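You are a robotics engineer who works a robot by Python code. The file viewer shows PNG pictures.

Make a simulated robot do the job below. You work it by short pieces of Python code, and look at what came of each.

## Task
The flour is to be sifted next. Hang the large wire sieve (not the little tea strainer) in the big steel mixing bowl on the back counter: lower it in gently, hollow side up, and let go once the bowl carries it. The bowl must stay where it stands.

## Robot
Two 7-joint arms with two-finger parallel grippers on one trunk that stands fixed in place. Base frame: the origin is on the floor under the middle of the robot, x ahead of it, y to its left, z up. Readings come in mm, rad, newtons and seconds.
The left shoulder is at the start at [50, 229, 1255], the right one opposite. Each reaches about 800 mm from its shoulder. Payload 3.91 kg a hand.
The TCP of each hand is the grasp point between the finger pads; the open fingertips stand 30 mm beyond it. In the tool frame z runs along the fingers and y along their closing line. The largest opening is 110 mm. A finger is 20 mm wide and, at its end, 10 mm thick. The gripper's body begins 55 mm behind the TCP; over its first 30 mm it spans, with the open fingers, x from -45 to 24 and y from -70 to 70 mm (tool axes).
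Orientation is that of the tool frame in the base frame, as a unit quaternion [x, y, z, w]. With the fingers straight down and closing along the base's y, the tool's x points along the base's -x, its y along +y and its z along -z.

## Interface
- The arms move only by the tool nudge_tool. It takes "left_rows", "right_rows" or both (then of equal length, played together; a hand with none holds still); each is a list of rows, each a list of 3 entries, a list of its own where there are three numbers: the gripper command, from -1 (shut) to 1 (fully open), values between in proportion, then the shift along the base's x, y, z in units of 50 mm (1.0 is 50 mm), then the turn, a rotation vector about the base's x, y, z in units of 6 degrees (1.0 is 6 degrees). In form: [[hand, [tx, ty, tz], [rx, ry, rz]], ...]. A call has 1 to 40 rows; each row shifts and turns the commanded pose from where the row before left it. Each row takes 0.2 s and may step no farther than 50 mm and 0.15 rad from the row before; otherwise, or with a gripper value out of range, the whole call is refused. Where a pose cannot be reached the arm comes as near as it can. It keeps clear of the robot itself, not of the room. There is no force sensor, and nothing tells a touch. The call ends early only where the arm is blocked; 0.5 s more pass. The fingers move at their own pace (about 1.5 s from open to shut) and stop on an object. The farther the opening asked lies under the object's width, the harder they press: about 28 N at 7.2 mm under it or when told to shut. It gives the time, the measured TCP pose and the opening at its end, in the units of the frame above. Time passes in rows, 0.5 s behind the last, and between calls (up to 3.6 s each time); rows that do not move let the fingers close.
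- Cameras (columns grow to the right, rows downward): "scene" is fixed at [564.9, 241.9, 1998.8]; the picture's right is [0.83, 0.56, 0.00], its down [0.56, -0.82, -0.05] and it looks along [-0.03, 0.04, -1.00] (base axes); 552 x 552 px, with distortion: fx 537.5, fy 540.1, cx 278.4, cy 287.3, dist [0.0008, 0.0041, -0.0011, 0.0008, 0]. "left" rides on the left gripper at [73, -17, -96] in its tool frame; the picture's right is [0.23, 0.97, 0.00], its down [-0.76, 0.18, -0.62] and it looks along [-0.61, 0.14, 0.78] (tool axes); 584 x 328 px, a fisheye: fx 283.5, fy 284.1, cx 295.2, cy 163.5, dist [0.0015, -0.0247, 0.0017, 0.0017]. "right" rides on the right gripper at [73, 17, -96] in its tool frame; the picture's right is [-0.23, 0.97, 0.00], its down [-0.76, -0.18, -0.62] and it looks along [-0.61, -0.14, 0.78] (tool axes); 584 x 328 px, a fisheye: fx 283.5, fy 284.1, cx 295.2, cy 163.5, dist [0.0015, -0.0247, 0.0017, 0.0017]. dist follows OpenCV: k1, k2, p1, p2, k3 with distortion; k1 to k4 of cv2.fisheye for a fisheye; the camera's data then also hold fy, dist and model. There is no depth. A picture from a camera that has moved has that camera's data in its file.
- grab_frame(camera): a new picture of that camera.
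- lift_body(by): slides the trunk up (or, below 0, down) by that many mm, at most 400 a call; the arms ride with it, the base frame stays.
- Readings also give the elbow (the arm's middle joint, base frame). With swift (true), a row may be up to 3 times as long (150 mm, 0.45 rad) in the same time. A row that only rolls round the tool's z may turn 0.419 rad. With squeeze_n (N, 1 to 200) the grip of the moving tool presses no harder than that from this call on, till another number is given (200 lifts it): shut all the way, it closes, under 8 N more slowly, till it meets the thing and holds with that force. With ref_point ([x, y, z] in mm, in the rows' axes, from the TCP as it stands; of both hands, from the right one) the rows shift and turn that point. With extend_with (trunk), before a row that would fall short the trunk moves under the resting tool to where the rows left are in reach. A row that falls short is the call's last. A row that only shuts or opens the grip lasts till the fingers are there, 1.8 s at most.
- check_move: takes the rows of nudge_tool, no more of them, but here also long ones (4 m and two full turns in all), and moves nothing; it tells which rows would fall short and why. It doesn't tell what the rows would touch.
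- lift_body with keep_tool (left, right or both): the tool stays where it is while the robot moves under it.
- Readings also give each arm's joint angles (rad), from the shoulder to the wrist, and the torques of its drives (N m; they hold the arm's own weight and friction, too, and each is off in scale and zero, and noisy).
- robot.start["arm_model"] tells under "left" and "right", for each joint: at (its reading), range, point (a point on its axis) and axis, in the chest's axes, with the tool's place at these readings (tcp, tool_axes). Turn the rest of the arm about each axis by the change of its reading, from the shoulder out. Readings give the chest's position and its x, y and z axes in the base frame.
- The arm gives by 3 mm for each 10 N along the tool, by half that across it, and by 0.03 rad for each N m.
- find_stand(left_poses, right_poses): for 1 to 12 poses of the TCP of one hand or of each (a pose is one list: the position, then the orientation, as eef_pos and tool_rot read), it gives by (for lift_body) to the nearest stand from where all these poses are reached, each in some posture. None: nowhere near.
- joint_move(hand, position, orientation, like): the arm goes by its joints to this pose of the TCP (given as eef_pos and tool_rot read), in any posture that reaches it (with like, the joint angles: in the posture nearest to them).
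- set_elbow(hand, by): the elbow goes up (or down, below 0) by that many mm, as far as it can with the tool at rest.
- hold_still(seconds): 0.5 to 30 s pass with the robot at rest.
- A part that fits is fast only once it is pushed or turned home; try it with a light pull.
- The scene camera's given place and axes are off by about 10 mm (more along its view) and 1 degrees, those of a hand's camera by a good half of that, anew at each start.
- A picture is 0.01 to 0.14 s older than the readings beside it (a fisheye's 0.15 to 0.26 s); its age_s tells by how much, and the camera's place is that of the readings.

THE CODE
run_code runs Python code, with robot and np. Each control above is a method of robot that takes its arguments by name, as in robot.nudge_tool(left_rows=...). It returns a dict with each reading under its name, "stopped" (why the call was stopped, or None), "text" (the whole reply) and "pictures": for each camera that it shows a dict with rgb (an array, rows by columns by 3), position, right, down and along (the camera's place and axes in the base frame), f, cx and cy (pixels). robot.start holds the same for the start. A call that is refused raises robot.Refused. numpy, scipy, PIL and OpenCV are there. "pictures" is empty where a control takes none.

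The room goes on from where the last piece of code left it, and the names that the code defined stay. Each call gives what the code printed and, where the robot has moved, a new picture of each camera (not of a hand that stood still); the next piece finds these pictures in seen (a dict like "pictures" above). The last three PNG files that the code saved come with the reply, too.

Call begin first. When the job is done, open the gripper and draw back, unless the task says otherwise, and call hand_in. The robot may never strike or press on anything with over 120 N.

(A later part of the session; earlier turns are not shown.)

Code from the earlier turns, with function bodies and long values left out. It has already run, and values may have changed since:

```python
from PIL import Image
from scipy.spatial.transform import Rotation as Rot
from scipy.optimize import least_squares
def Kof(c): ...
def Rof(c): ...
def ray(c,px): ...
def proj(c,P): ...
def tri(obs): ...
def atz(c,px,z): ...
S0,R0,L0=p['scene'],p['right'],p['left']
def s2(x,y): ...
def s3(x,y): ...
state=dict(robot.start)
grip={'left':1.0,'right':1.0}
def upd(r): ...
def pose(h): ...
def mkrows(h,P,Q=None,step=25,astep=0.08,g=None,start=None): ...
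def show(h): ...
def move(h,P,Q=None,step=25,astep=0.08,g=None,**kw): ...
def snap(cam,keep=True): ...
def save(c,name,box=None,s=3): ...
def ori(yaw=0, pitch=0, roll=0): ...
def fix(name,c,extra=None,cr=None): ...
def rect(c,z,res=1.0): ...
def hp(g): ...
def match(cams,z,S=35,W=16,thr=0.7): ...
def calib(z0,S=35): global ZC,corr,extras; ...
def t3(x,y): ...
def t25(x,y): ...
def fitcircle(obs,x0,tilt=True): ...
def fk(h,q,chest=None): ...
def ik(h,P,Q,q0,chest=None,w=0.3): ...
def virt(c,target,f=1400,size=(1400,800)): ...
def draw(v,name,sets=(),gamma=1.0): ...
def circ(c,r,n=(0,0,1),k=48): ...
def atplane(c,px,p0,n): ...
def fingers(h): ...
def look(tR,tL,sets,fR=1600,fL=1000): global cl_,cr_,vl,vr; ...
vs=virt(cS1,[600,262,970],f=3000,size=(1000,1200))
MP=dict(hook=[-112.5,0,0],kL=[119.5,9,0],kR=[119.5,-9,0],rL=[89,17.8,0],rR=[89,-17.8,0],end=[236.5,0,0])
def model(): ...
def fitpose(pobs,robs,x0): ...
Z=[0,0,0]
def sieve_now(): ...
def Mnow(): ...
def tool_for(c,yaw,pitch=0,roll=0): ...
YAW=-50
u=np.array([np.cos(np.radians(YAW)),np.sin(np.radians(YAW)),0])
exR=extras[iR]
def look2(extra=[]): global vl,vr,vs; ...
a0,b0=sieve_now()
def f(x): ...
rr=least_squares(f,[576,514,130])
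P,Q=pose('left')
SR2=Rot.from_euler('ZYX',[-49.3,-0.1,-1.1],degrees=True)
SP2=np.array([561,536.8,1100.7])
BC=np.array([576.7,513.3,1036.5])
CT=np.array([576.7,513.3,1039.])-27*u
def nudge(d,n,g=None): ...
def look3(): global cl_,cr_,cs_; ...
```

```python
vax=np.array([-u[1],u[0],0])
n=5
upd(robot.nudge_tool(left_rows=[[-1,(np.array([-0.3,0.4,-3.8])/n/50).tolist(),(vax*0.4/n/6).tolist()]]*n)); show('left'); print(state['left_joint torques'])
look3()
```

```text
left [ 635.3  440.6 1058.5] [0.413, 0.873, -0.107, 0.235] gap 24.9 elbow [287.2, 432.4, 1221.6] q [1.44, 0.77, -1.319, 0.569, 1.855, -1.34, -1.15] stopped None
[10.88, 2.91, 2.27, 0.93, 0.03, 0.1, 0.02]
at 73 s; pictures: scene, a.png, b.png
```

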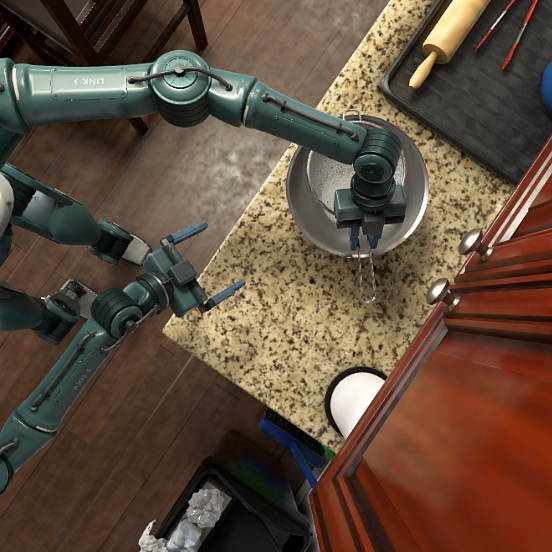

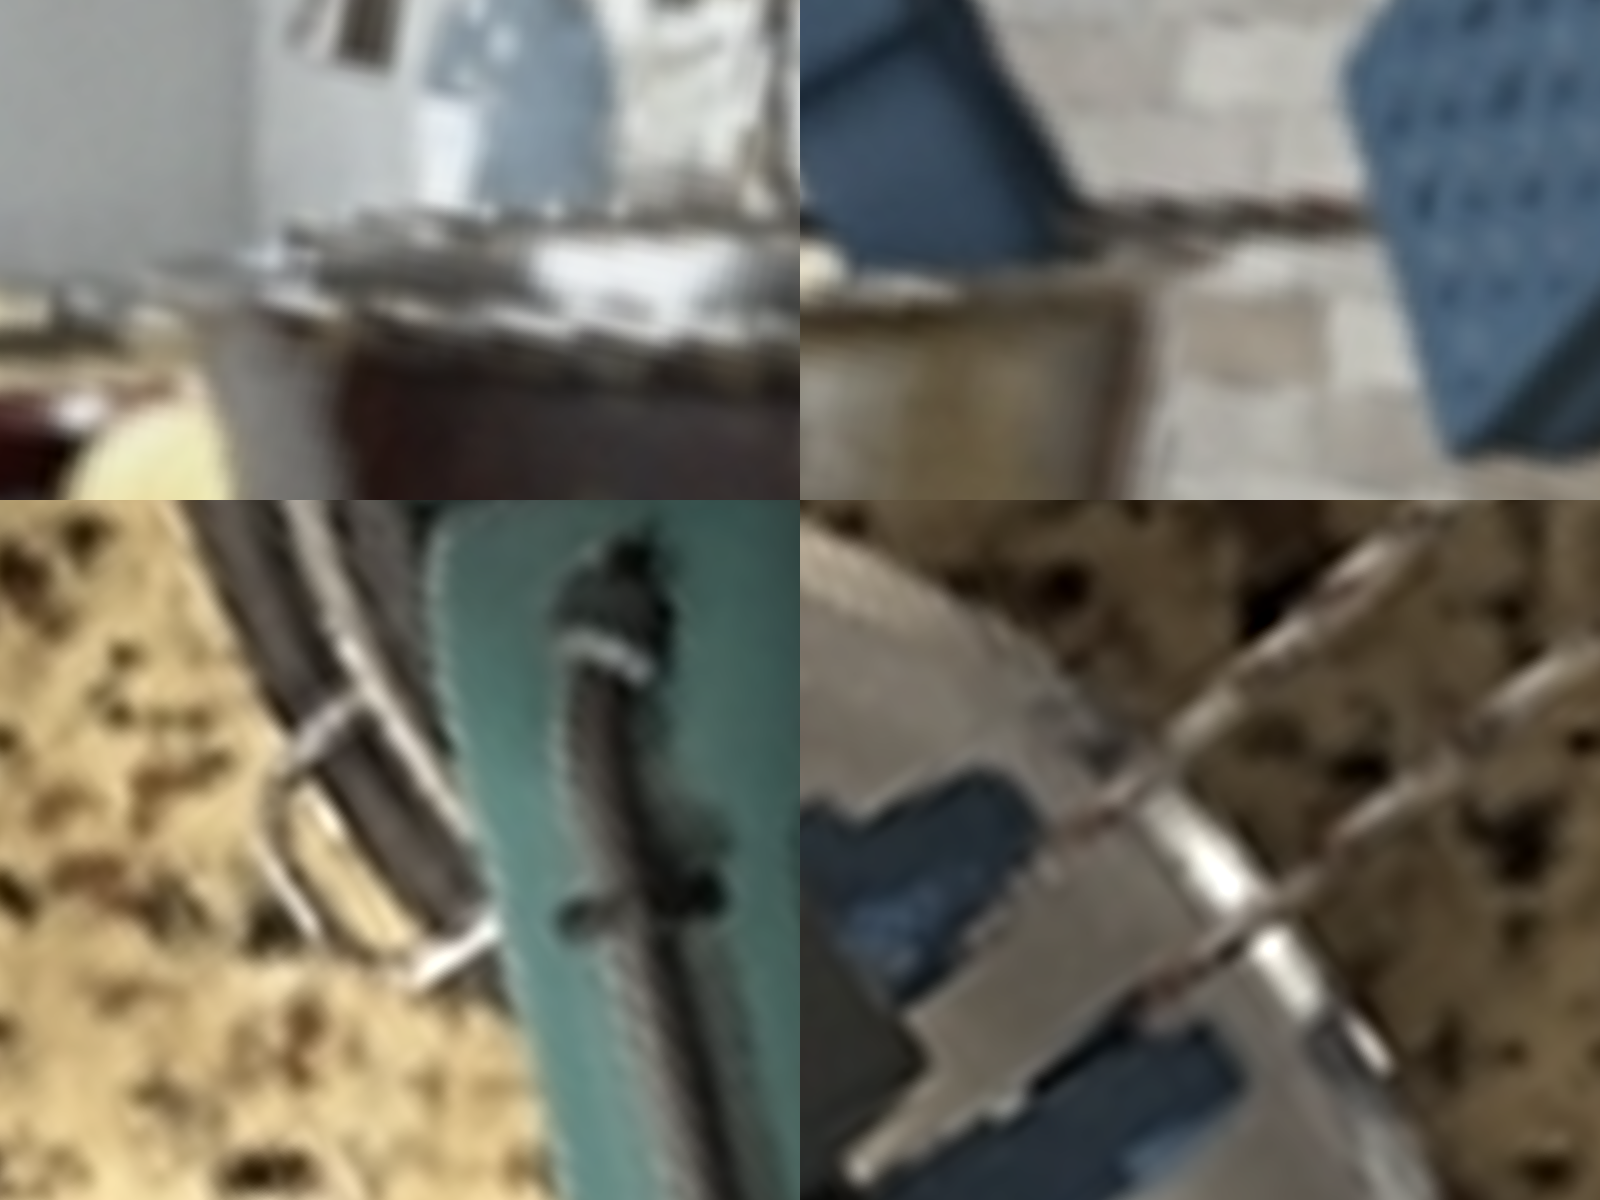

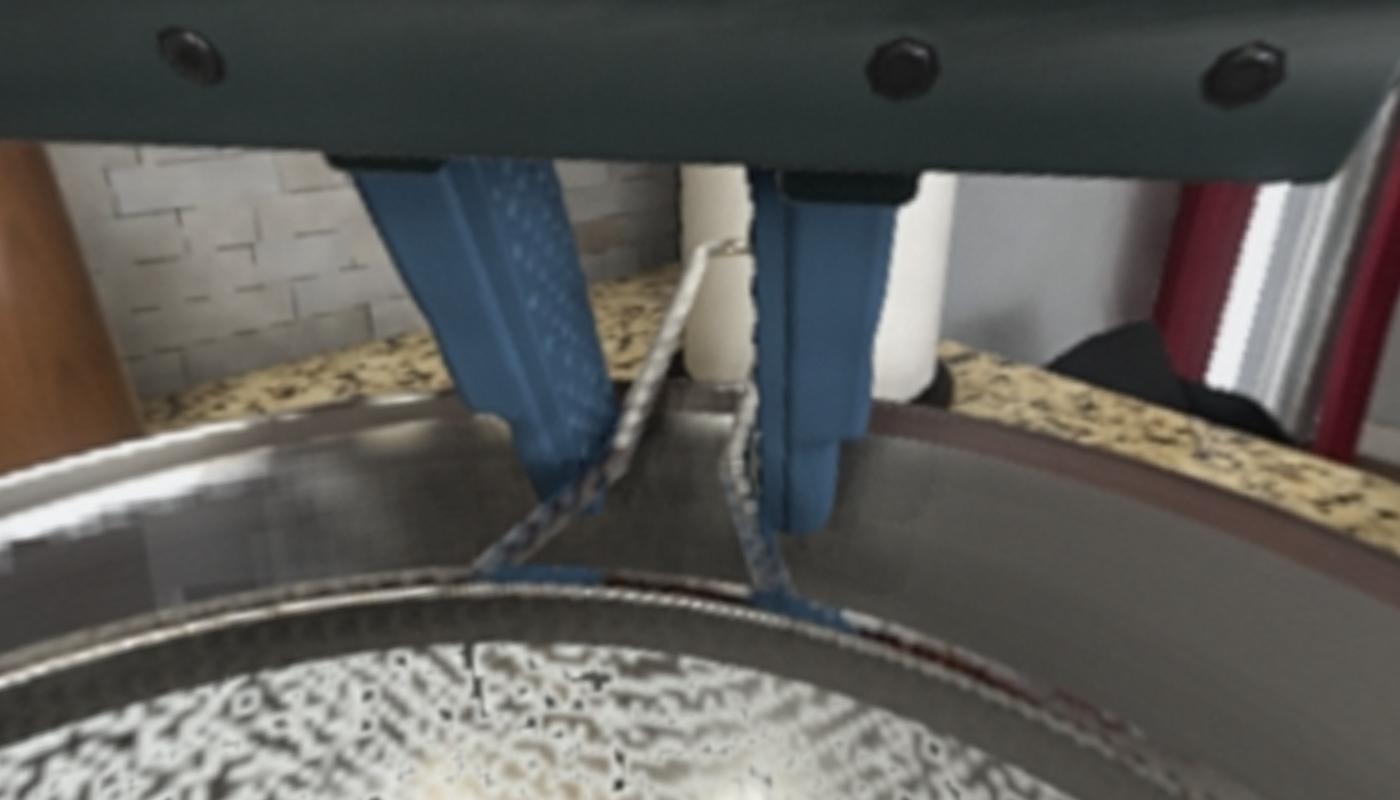

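```python
upd(robot.nudge_tool(left_rows=[[g,Z,Z] for g in (-0.66,-0.6,-0.55,-0.5,-0.45,-0.4,-0.37,-0.37,-0.37)])); grip['left']=-0.37; show('left'); print(state['left_joint torques'])
upd(robot.hold_still(seconds=1))
look3()
```

```text
left [ 633.5  441.6 1053.7] [0.414, 0.873, -0.105, 0.237] gap 35.0 elbow [281.6, 436.6, 1221.6] q [1.429, 0.784, -1.318, 0.597, 1.855, -1.326, -1.143] stopped None
[14.01, 2.77, 3.43, 0.75, 0.4, 0.13, 0.07]
at 77 s; pictures: scene, left, a.png, b.png
```

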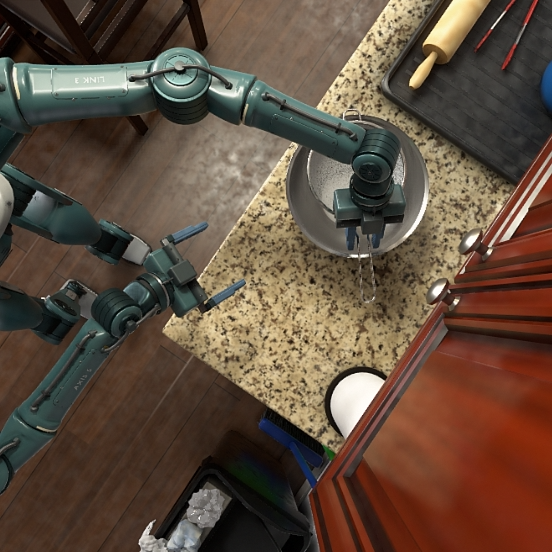

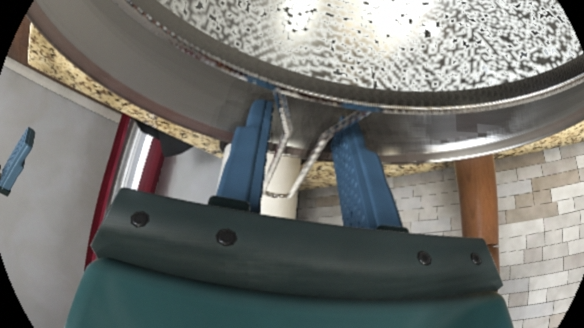

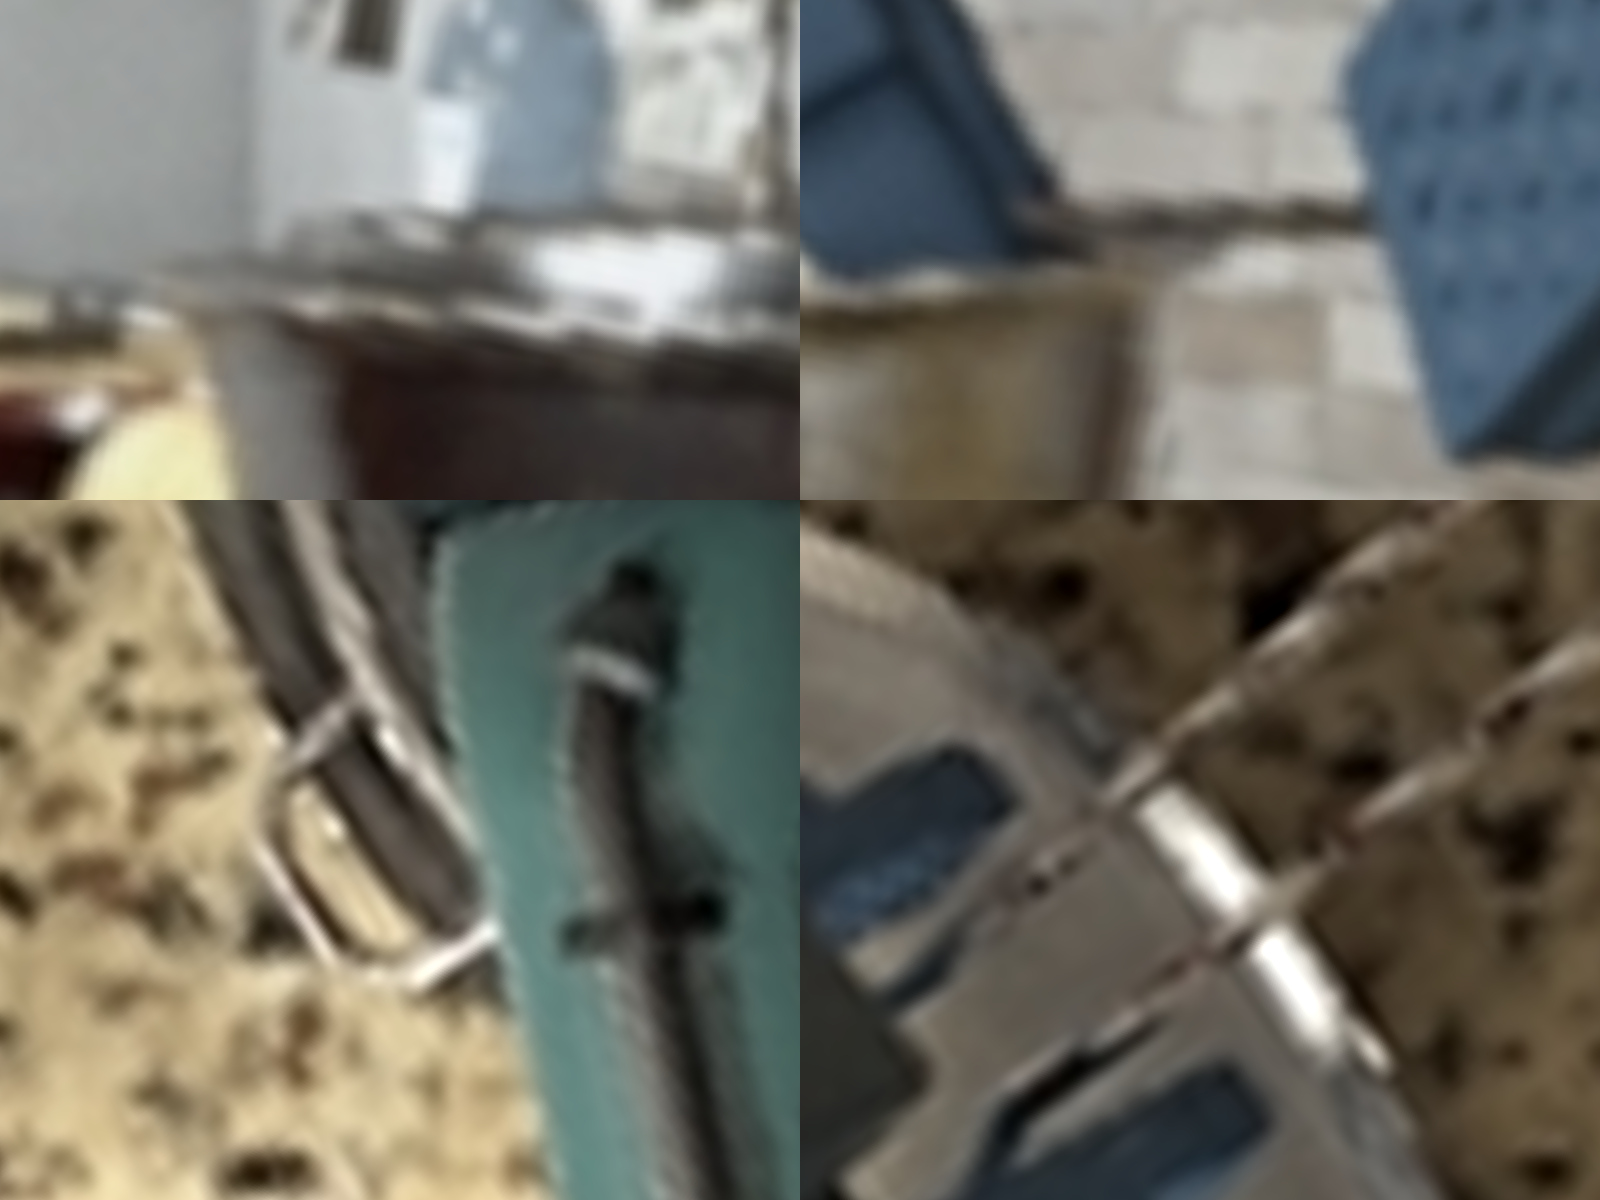

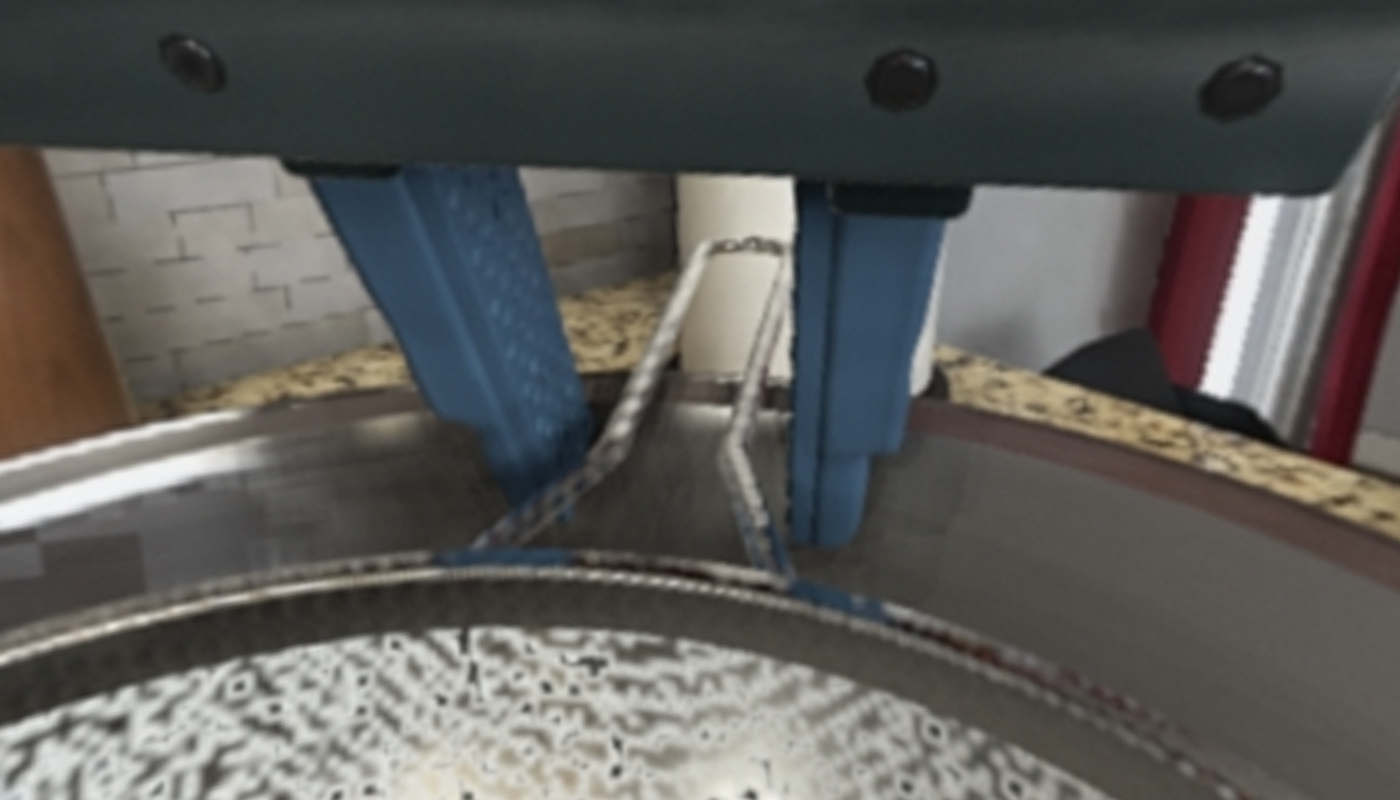

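```python
nudge([-1,1,30],6)
nudge([-10,0,80],6)
move('left',[470,440,1240],ori(-20,15),g=1.0,step=20)
move('left',[360,420,1250],ori(0,10),step=25)
look3(); Image.open('a.png').save('a2.png')
move('right',[400,60,1130],ori(60,45),step=20)
move('right',[360,-100,1200],ori(40,25),step=25)
upd(robot.hold_still(seconds=4))
Sf=snap('scene',False); Lf=snap('left',False)
a=S0['rgb'][70:330,250:470]; b=Sf['rgb'][70:330,250:470]
Image.fromarray(np.hstack([a,b])).resize((440*4,260*4),Image.BICUBIC).save('b.png')
draw(virt(fix('left',Lf),BC,f=1300),'c.png')
```

```text
left [ 631.1  442.  1085.2] [0.414, 0.873, -0.105, 0.237] gap 35.0 elbow [279.5, 435.2, 1238.8] q [1.475, 0.794, -1.323, 0.609, 1.847, -1.363, -1.121] stopped None
[14.37, 2.38, 3.67, 0.66, 0.37, 0.1, 0.05]
left [ 623.9  442.2 1165.4] [0.414, 0.873, -0.105, 0.237] gap 35.0 elbow [274.9, 443.3, 1272.9] q [1.613, 0.822, -1.293, 0.663, 1.789, -1.503, -1.031] stopped None
[13.34, 1.58, 3.69, 1.02, 0.4, 0.21, 0.06]
left [ 468.8  441.7 1239.2] [0.174, 0.976, -0.022, 0.128] gap 109.9 elbow [160.5, 519.9, 1288.1] q [1.791, 1.255, -1.318, 1.536, 1.639, -1.773, -0.045] stopped None
left [ 360.2  418.9 1250.7] [-0.003, 0.996, -0.002, 0.087] gap 109.9 elbow [99.4, 533.3, 1273.4] q [1.833, 1.459, -1.234, 1.927, 1.738, -1.962, 0.51] stopped None
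right [ 399.    58.6 1128.9] [-0.463, 0.8, 0.192, 0.33] gap 109.9 elbow [334.8, -355.0, 1242.5] q [1.494, 0.489, -1.482, 2.131, 1.063, -1.016, 0.71] stopped None
right [ 359.   -98.9 1199.7] [-0.334, 0.917, 0.074, 0.203] gap 109.9 elbow [271.6, -441.4, 1307.5] q [1.772, 0.826, -1.332, 2.309, 1.618, -1.461, 0.826] stopped None
at 92 s; pictures: scene, right, left, a2.png, b.png, c.png
```

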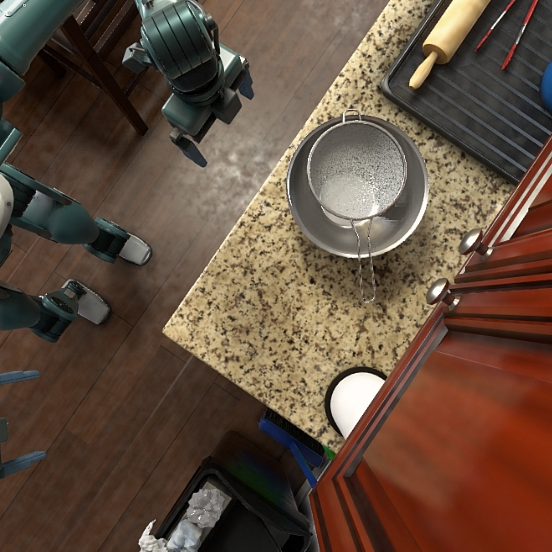

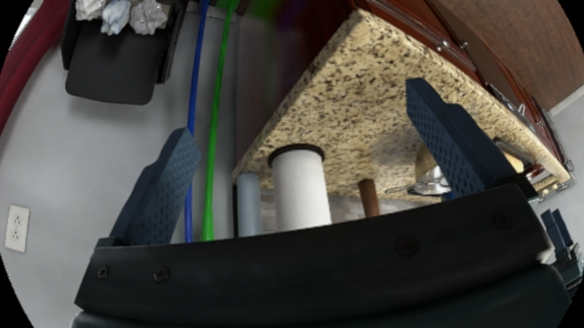

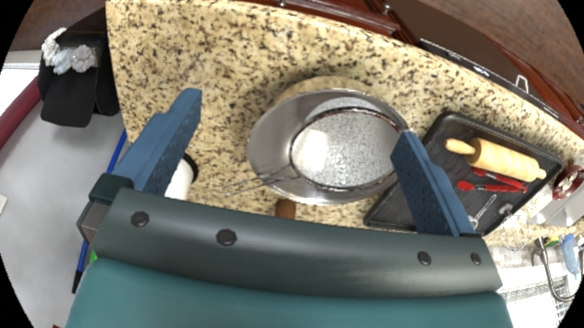

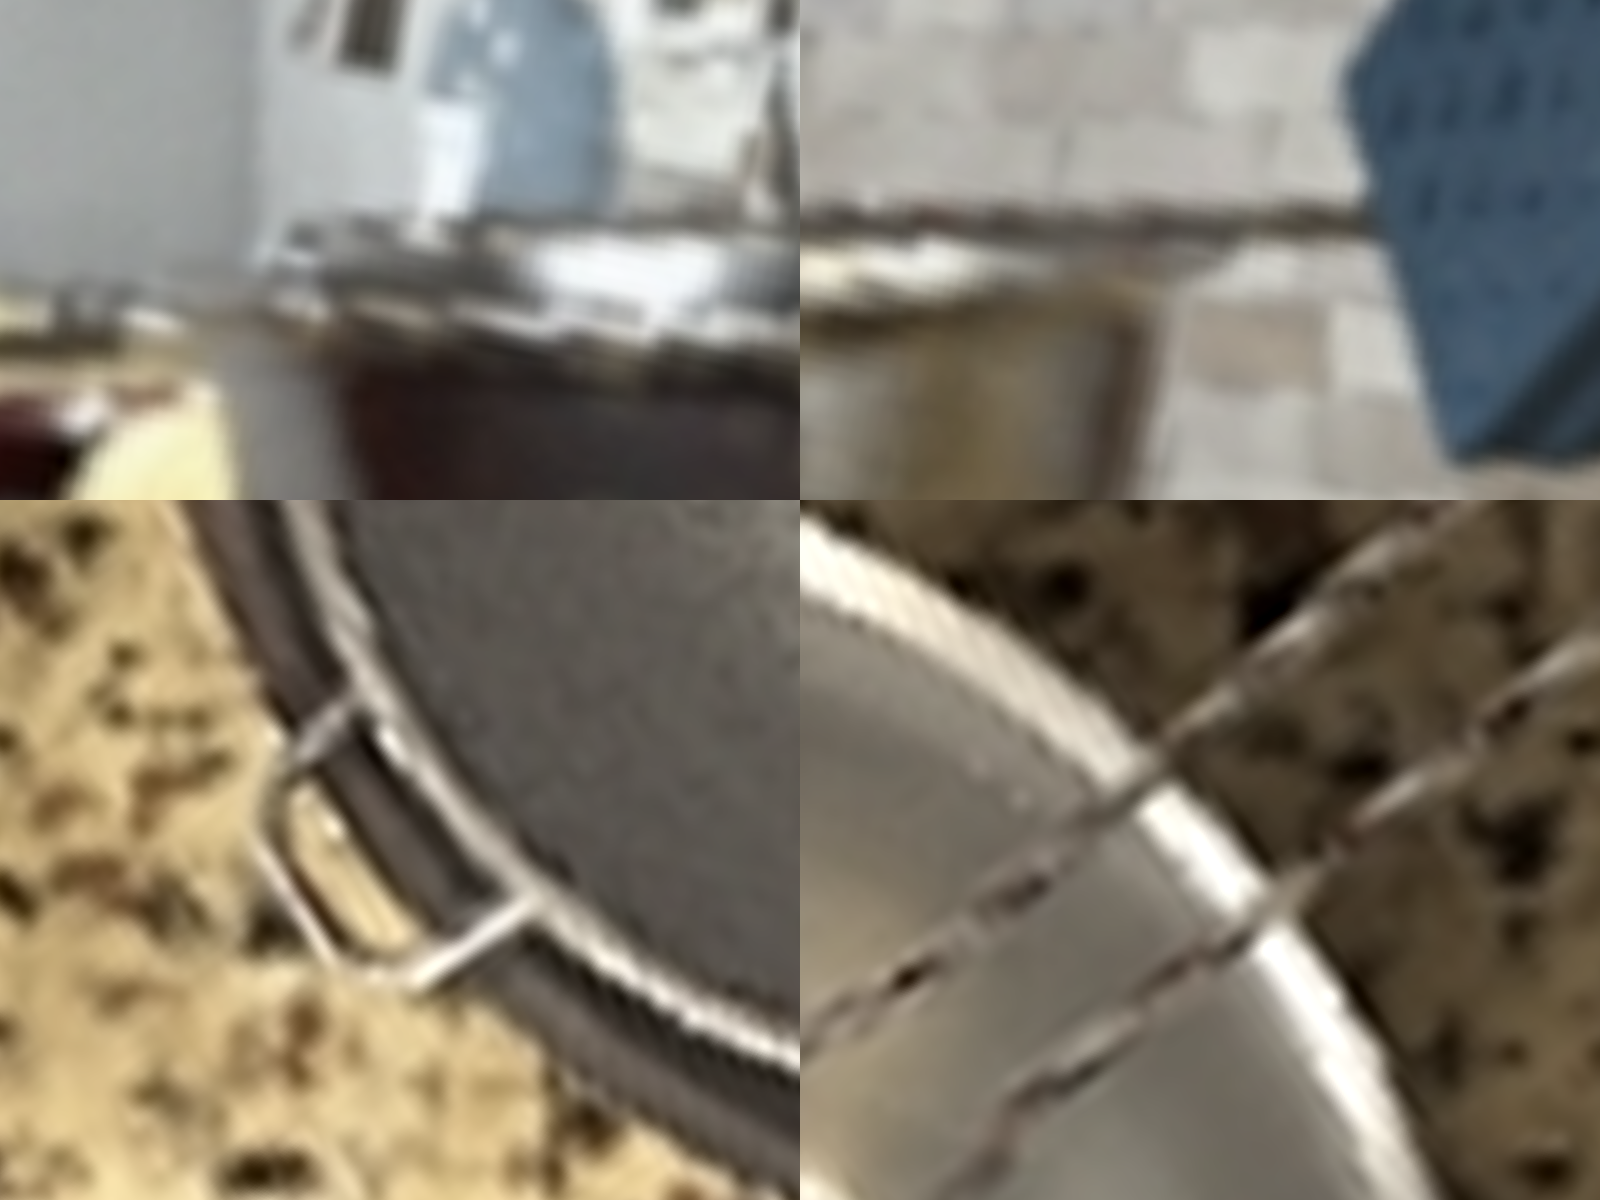

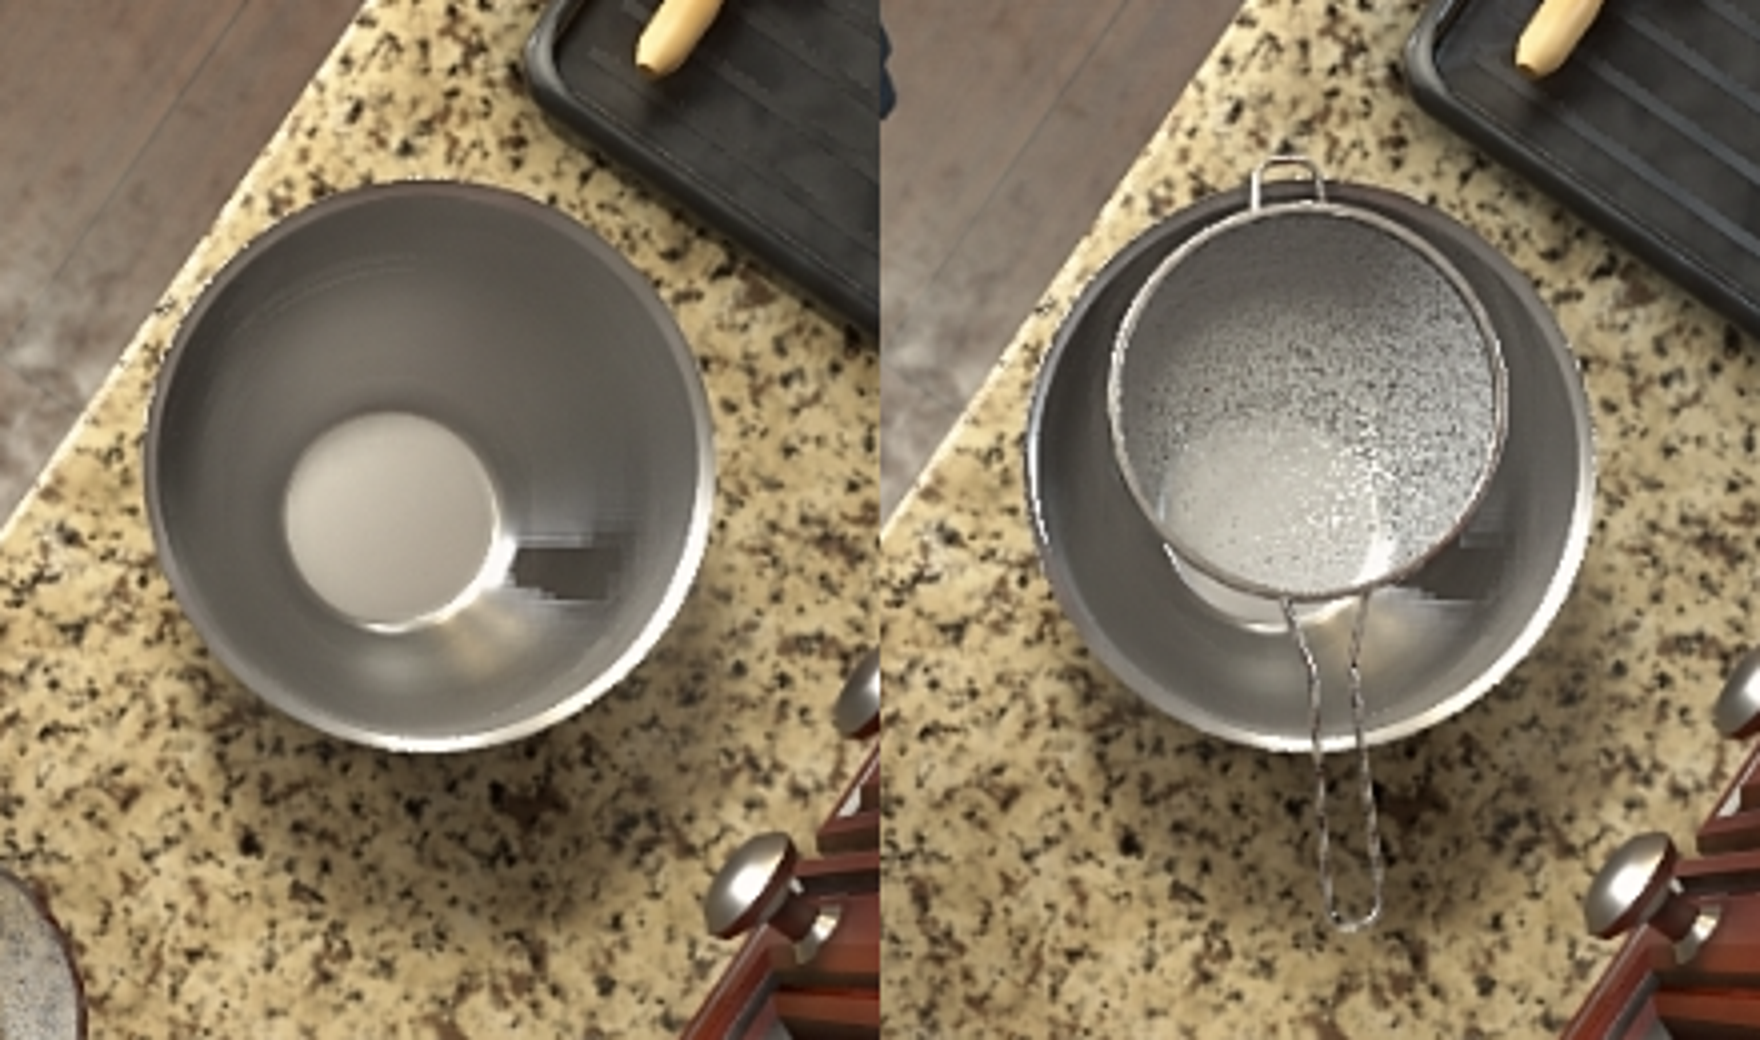

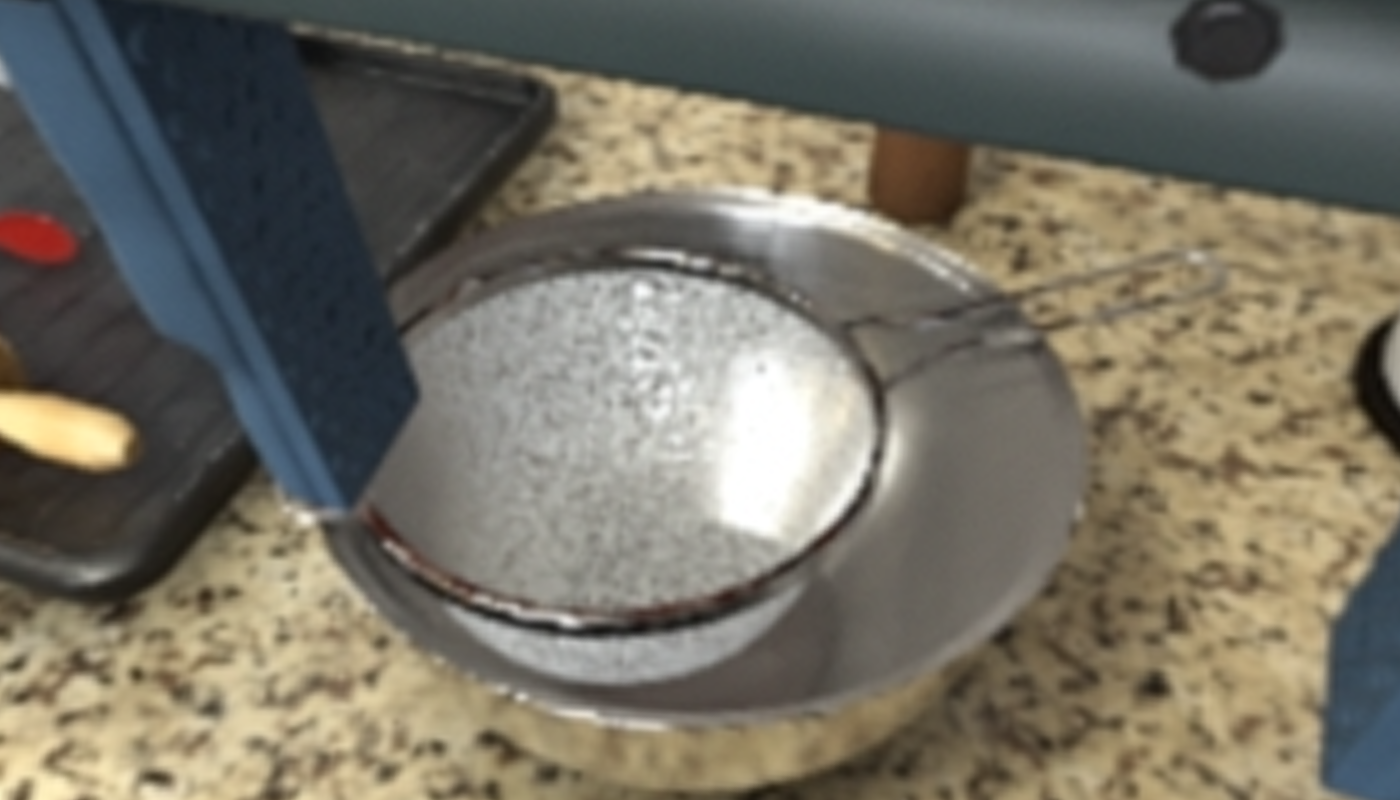

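Request:
hand_in()

```text
Handed in.
```

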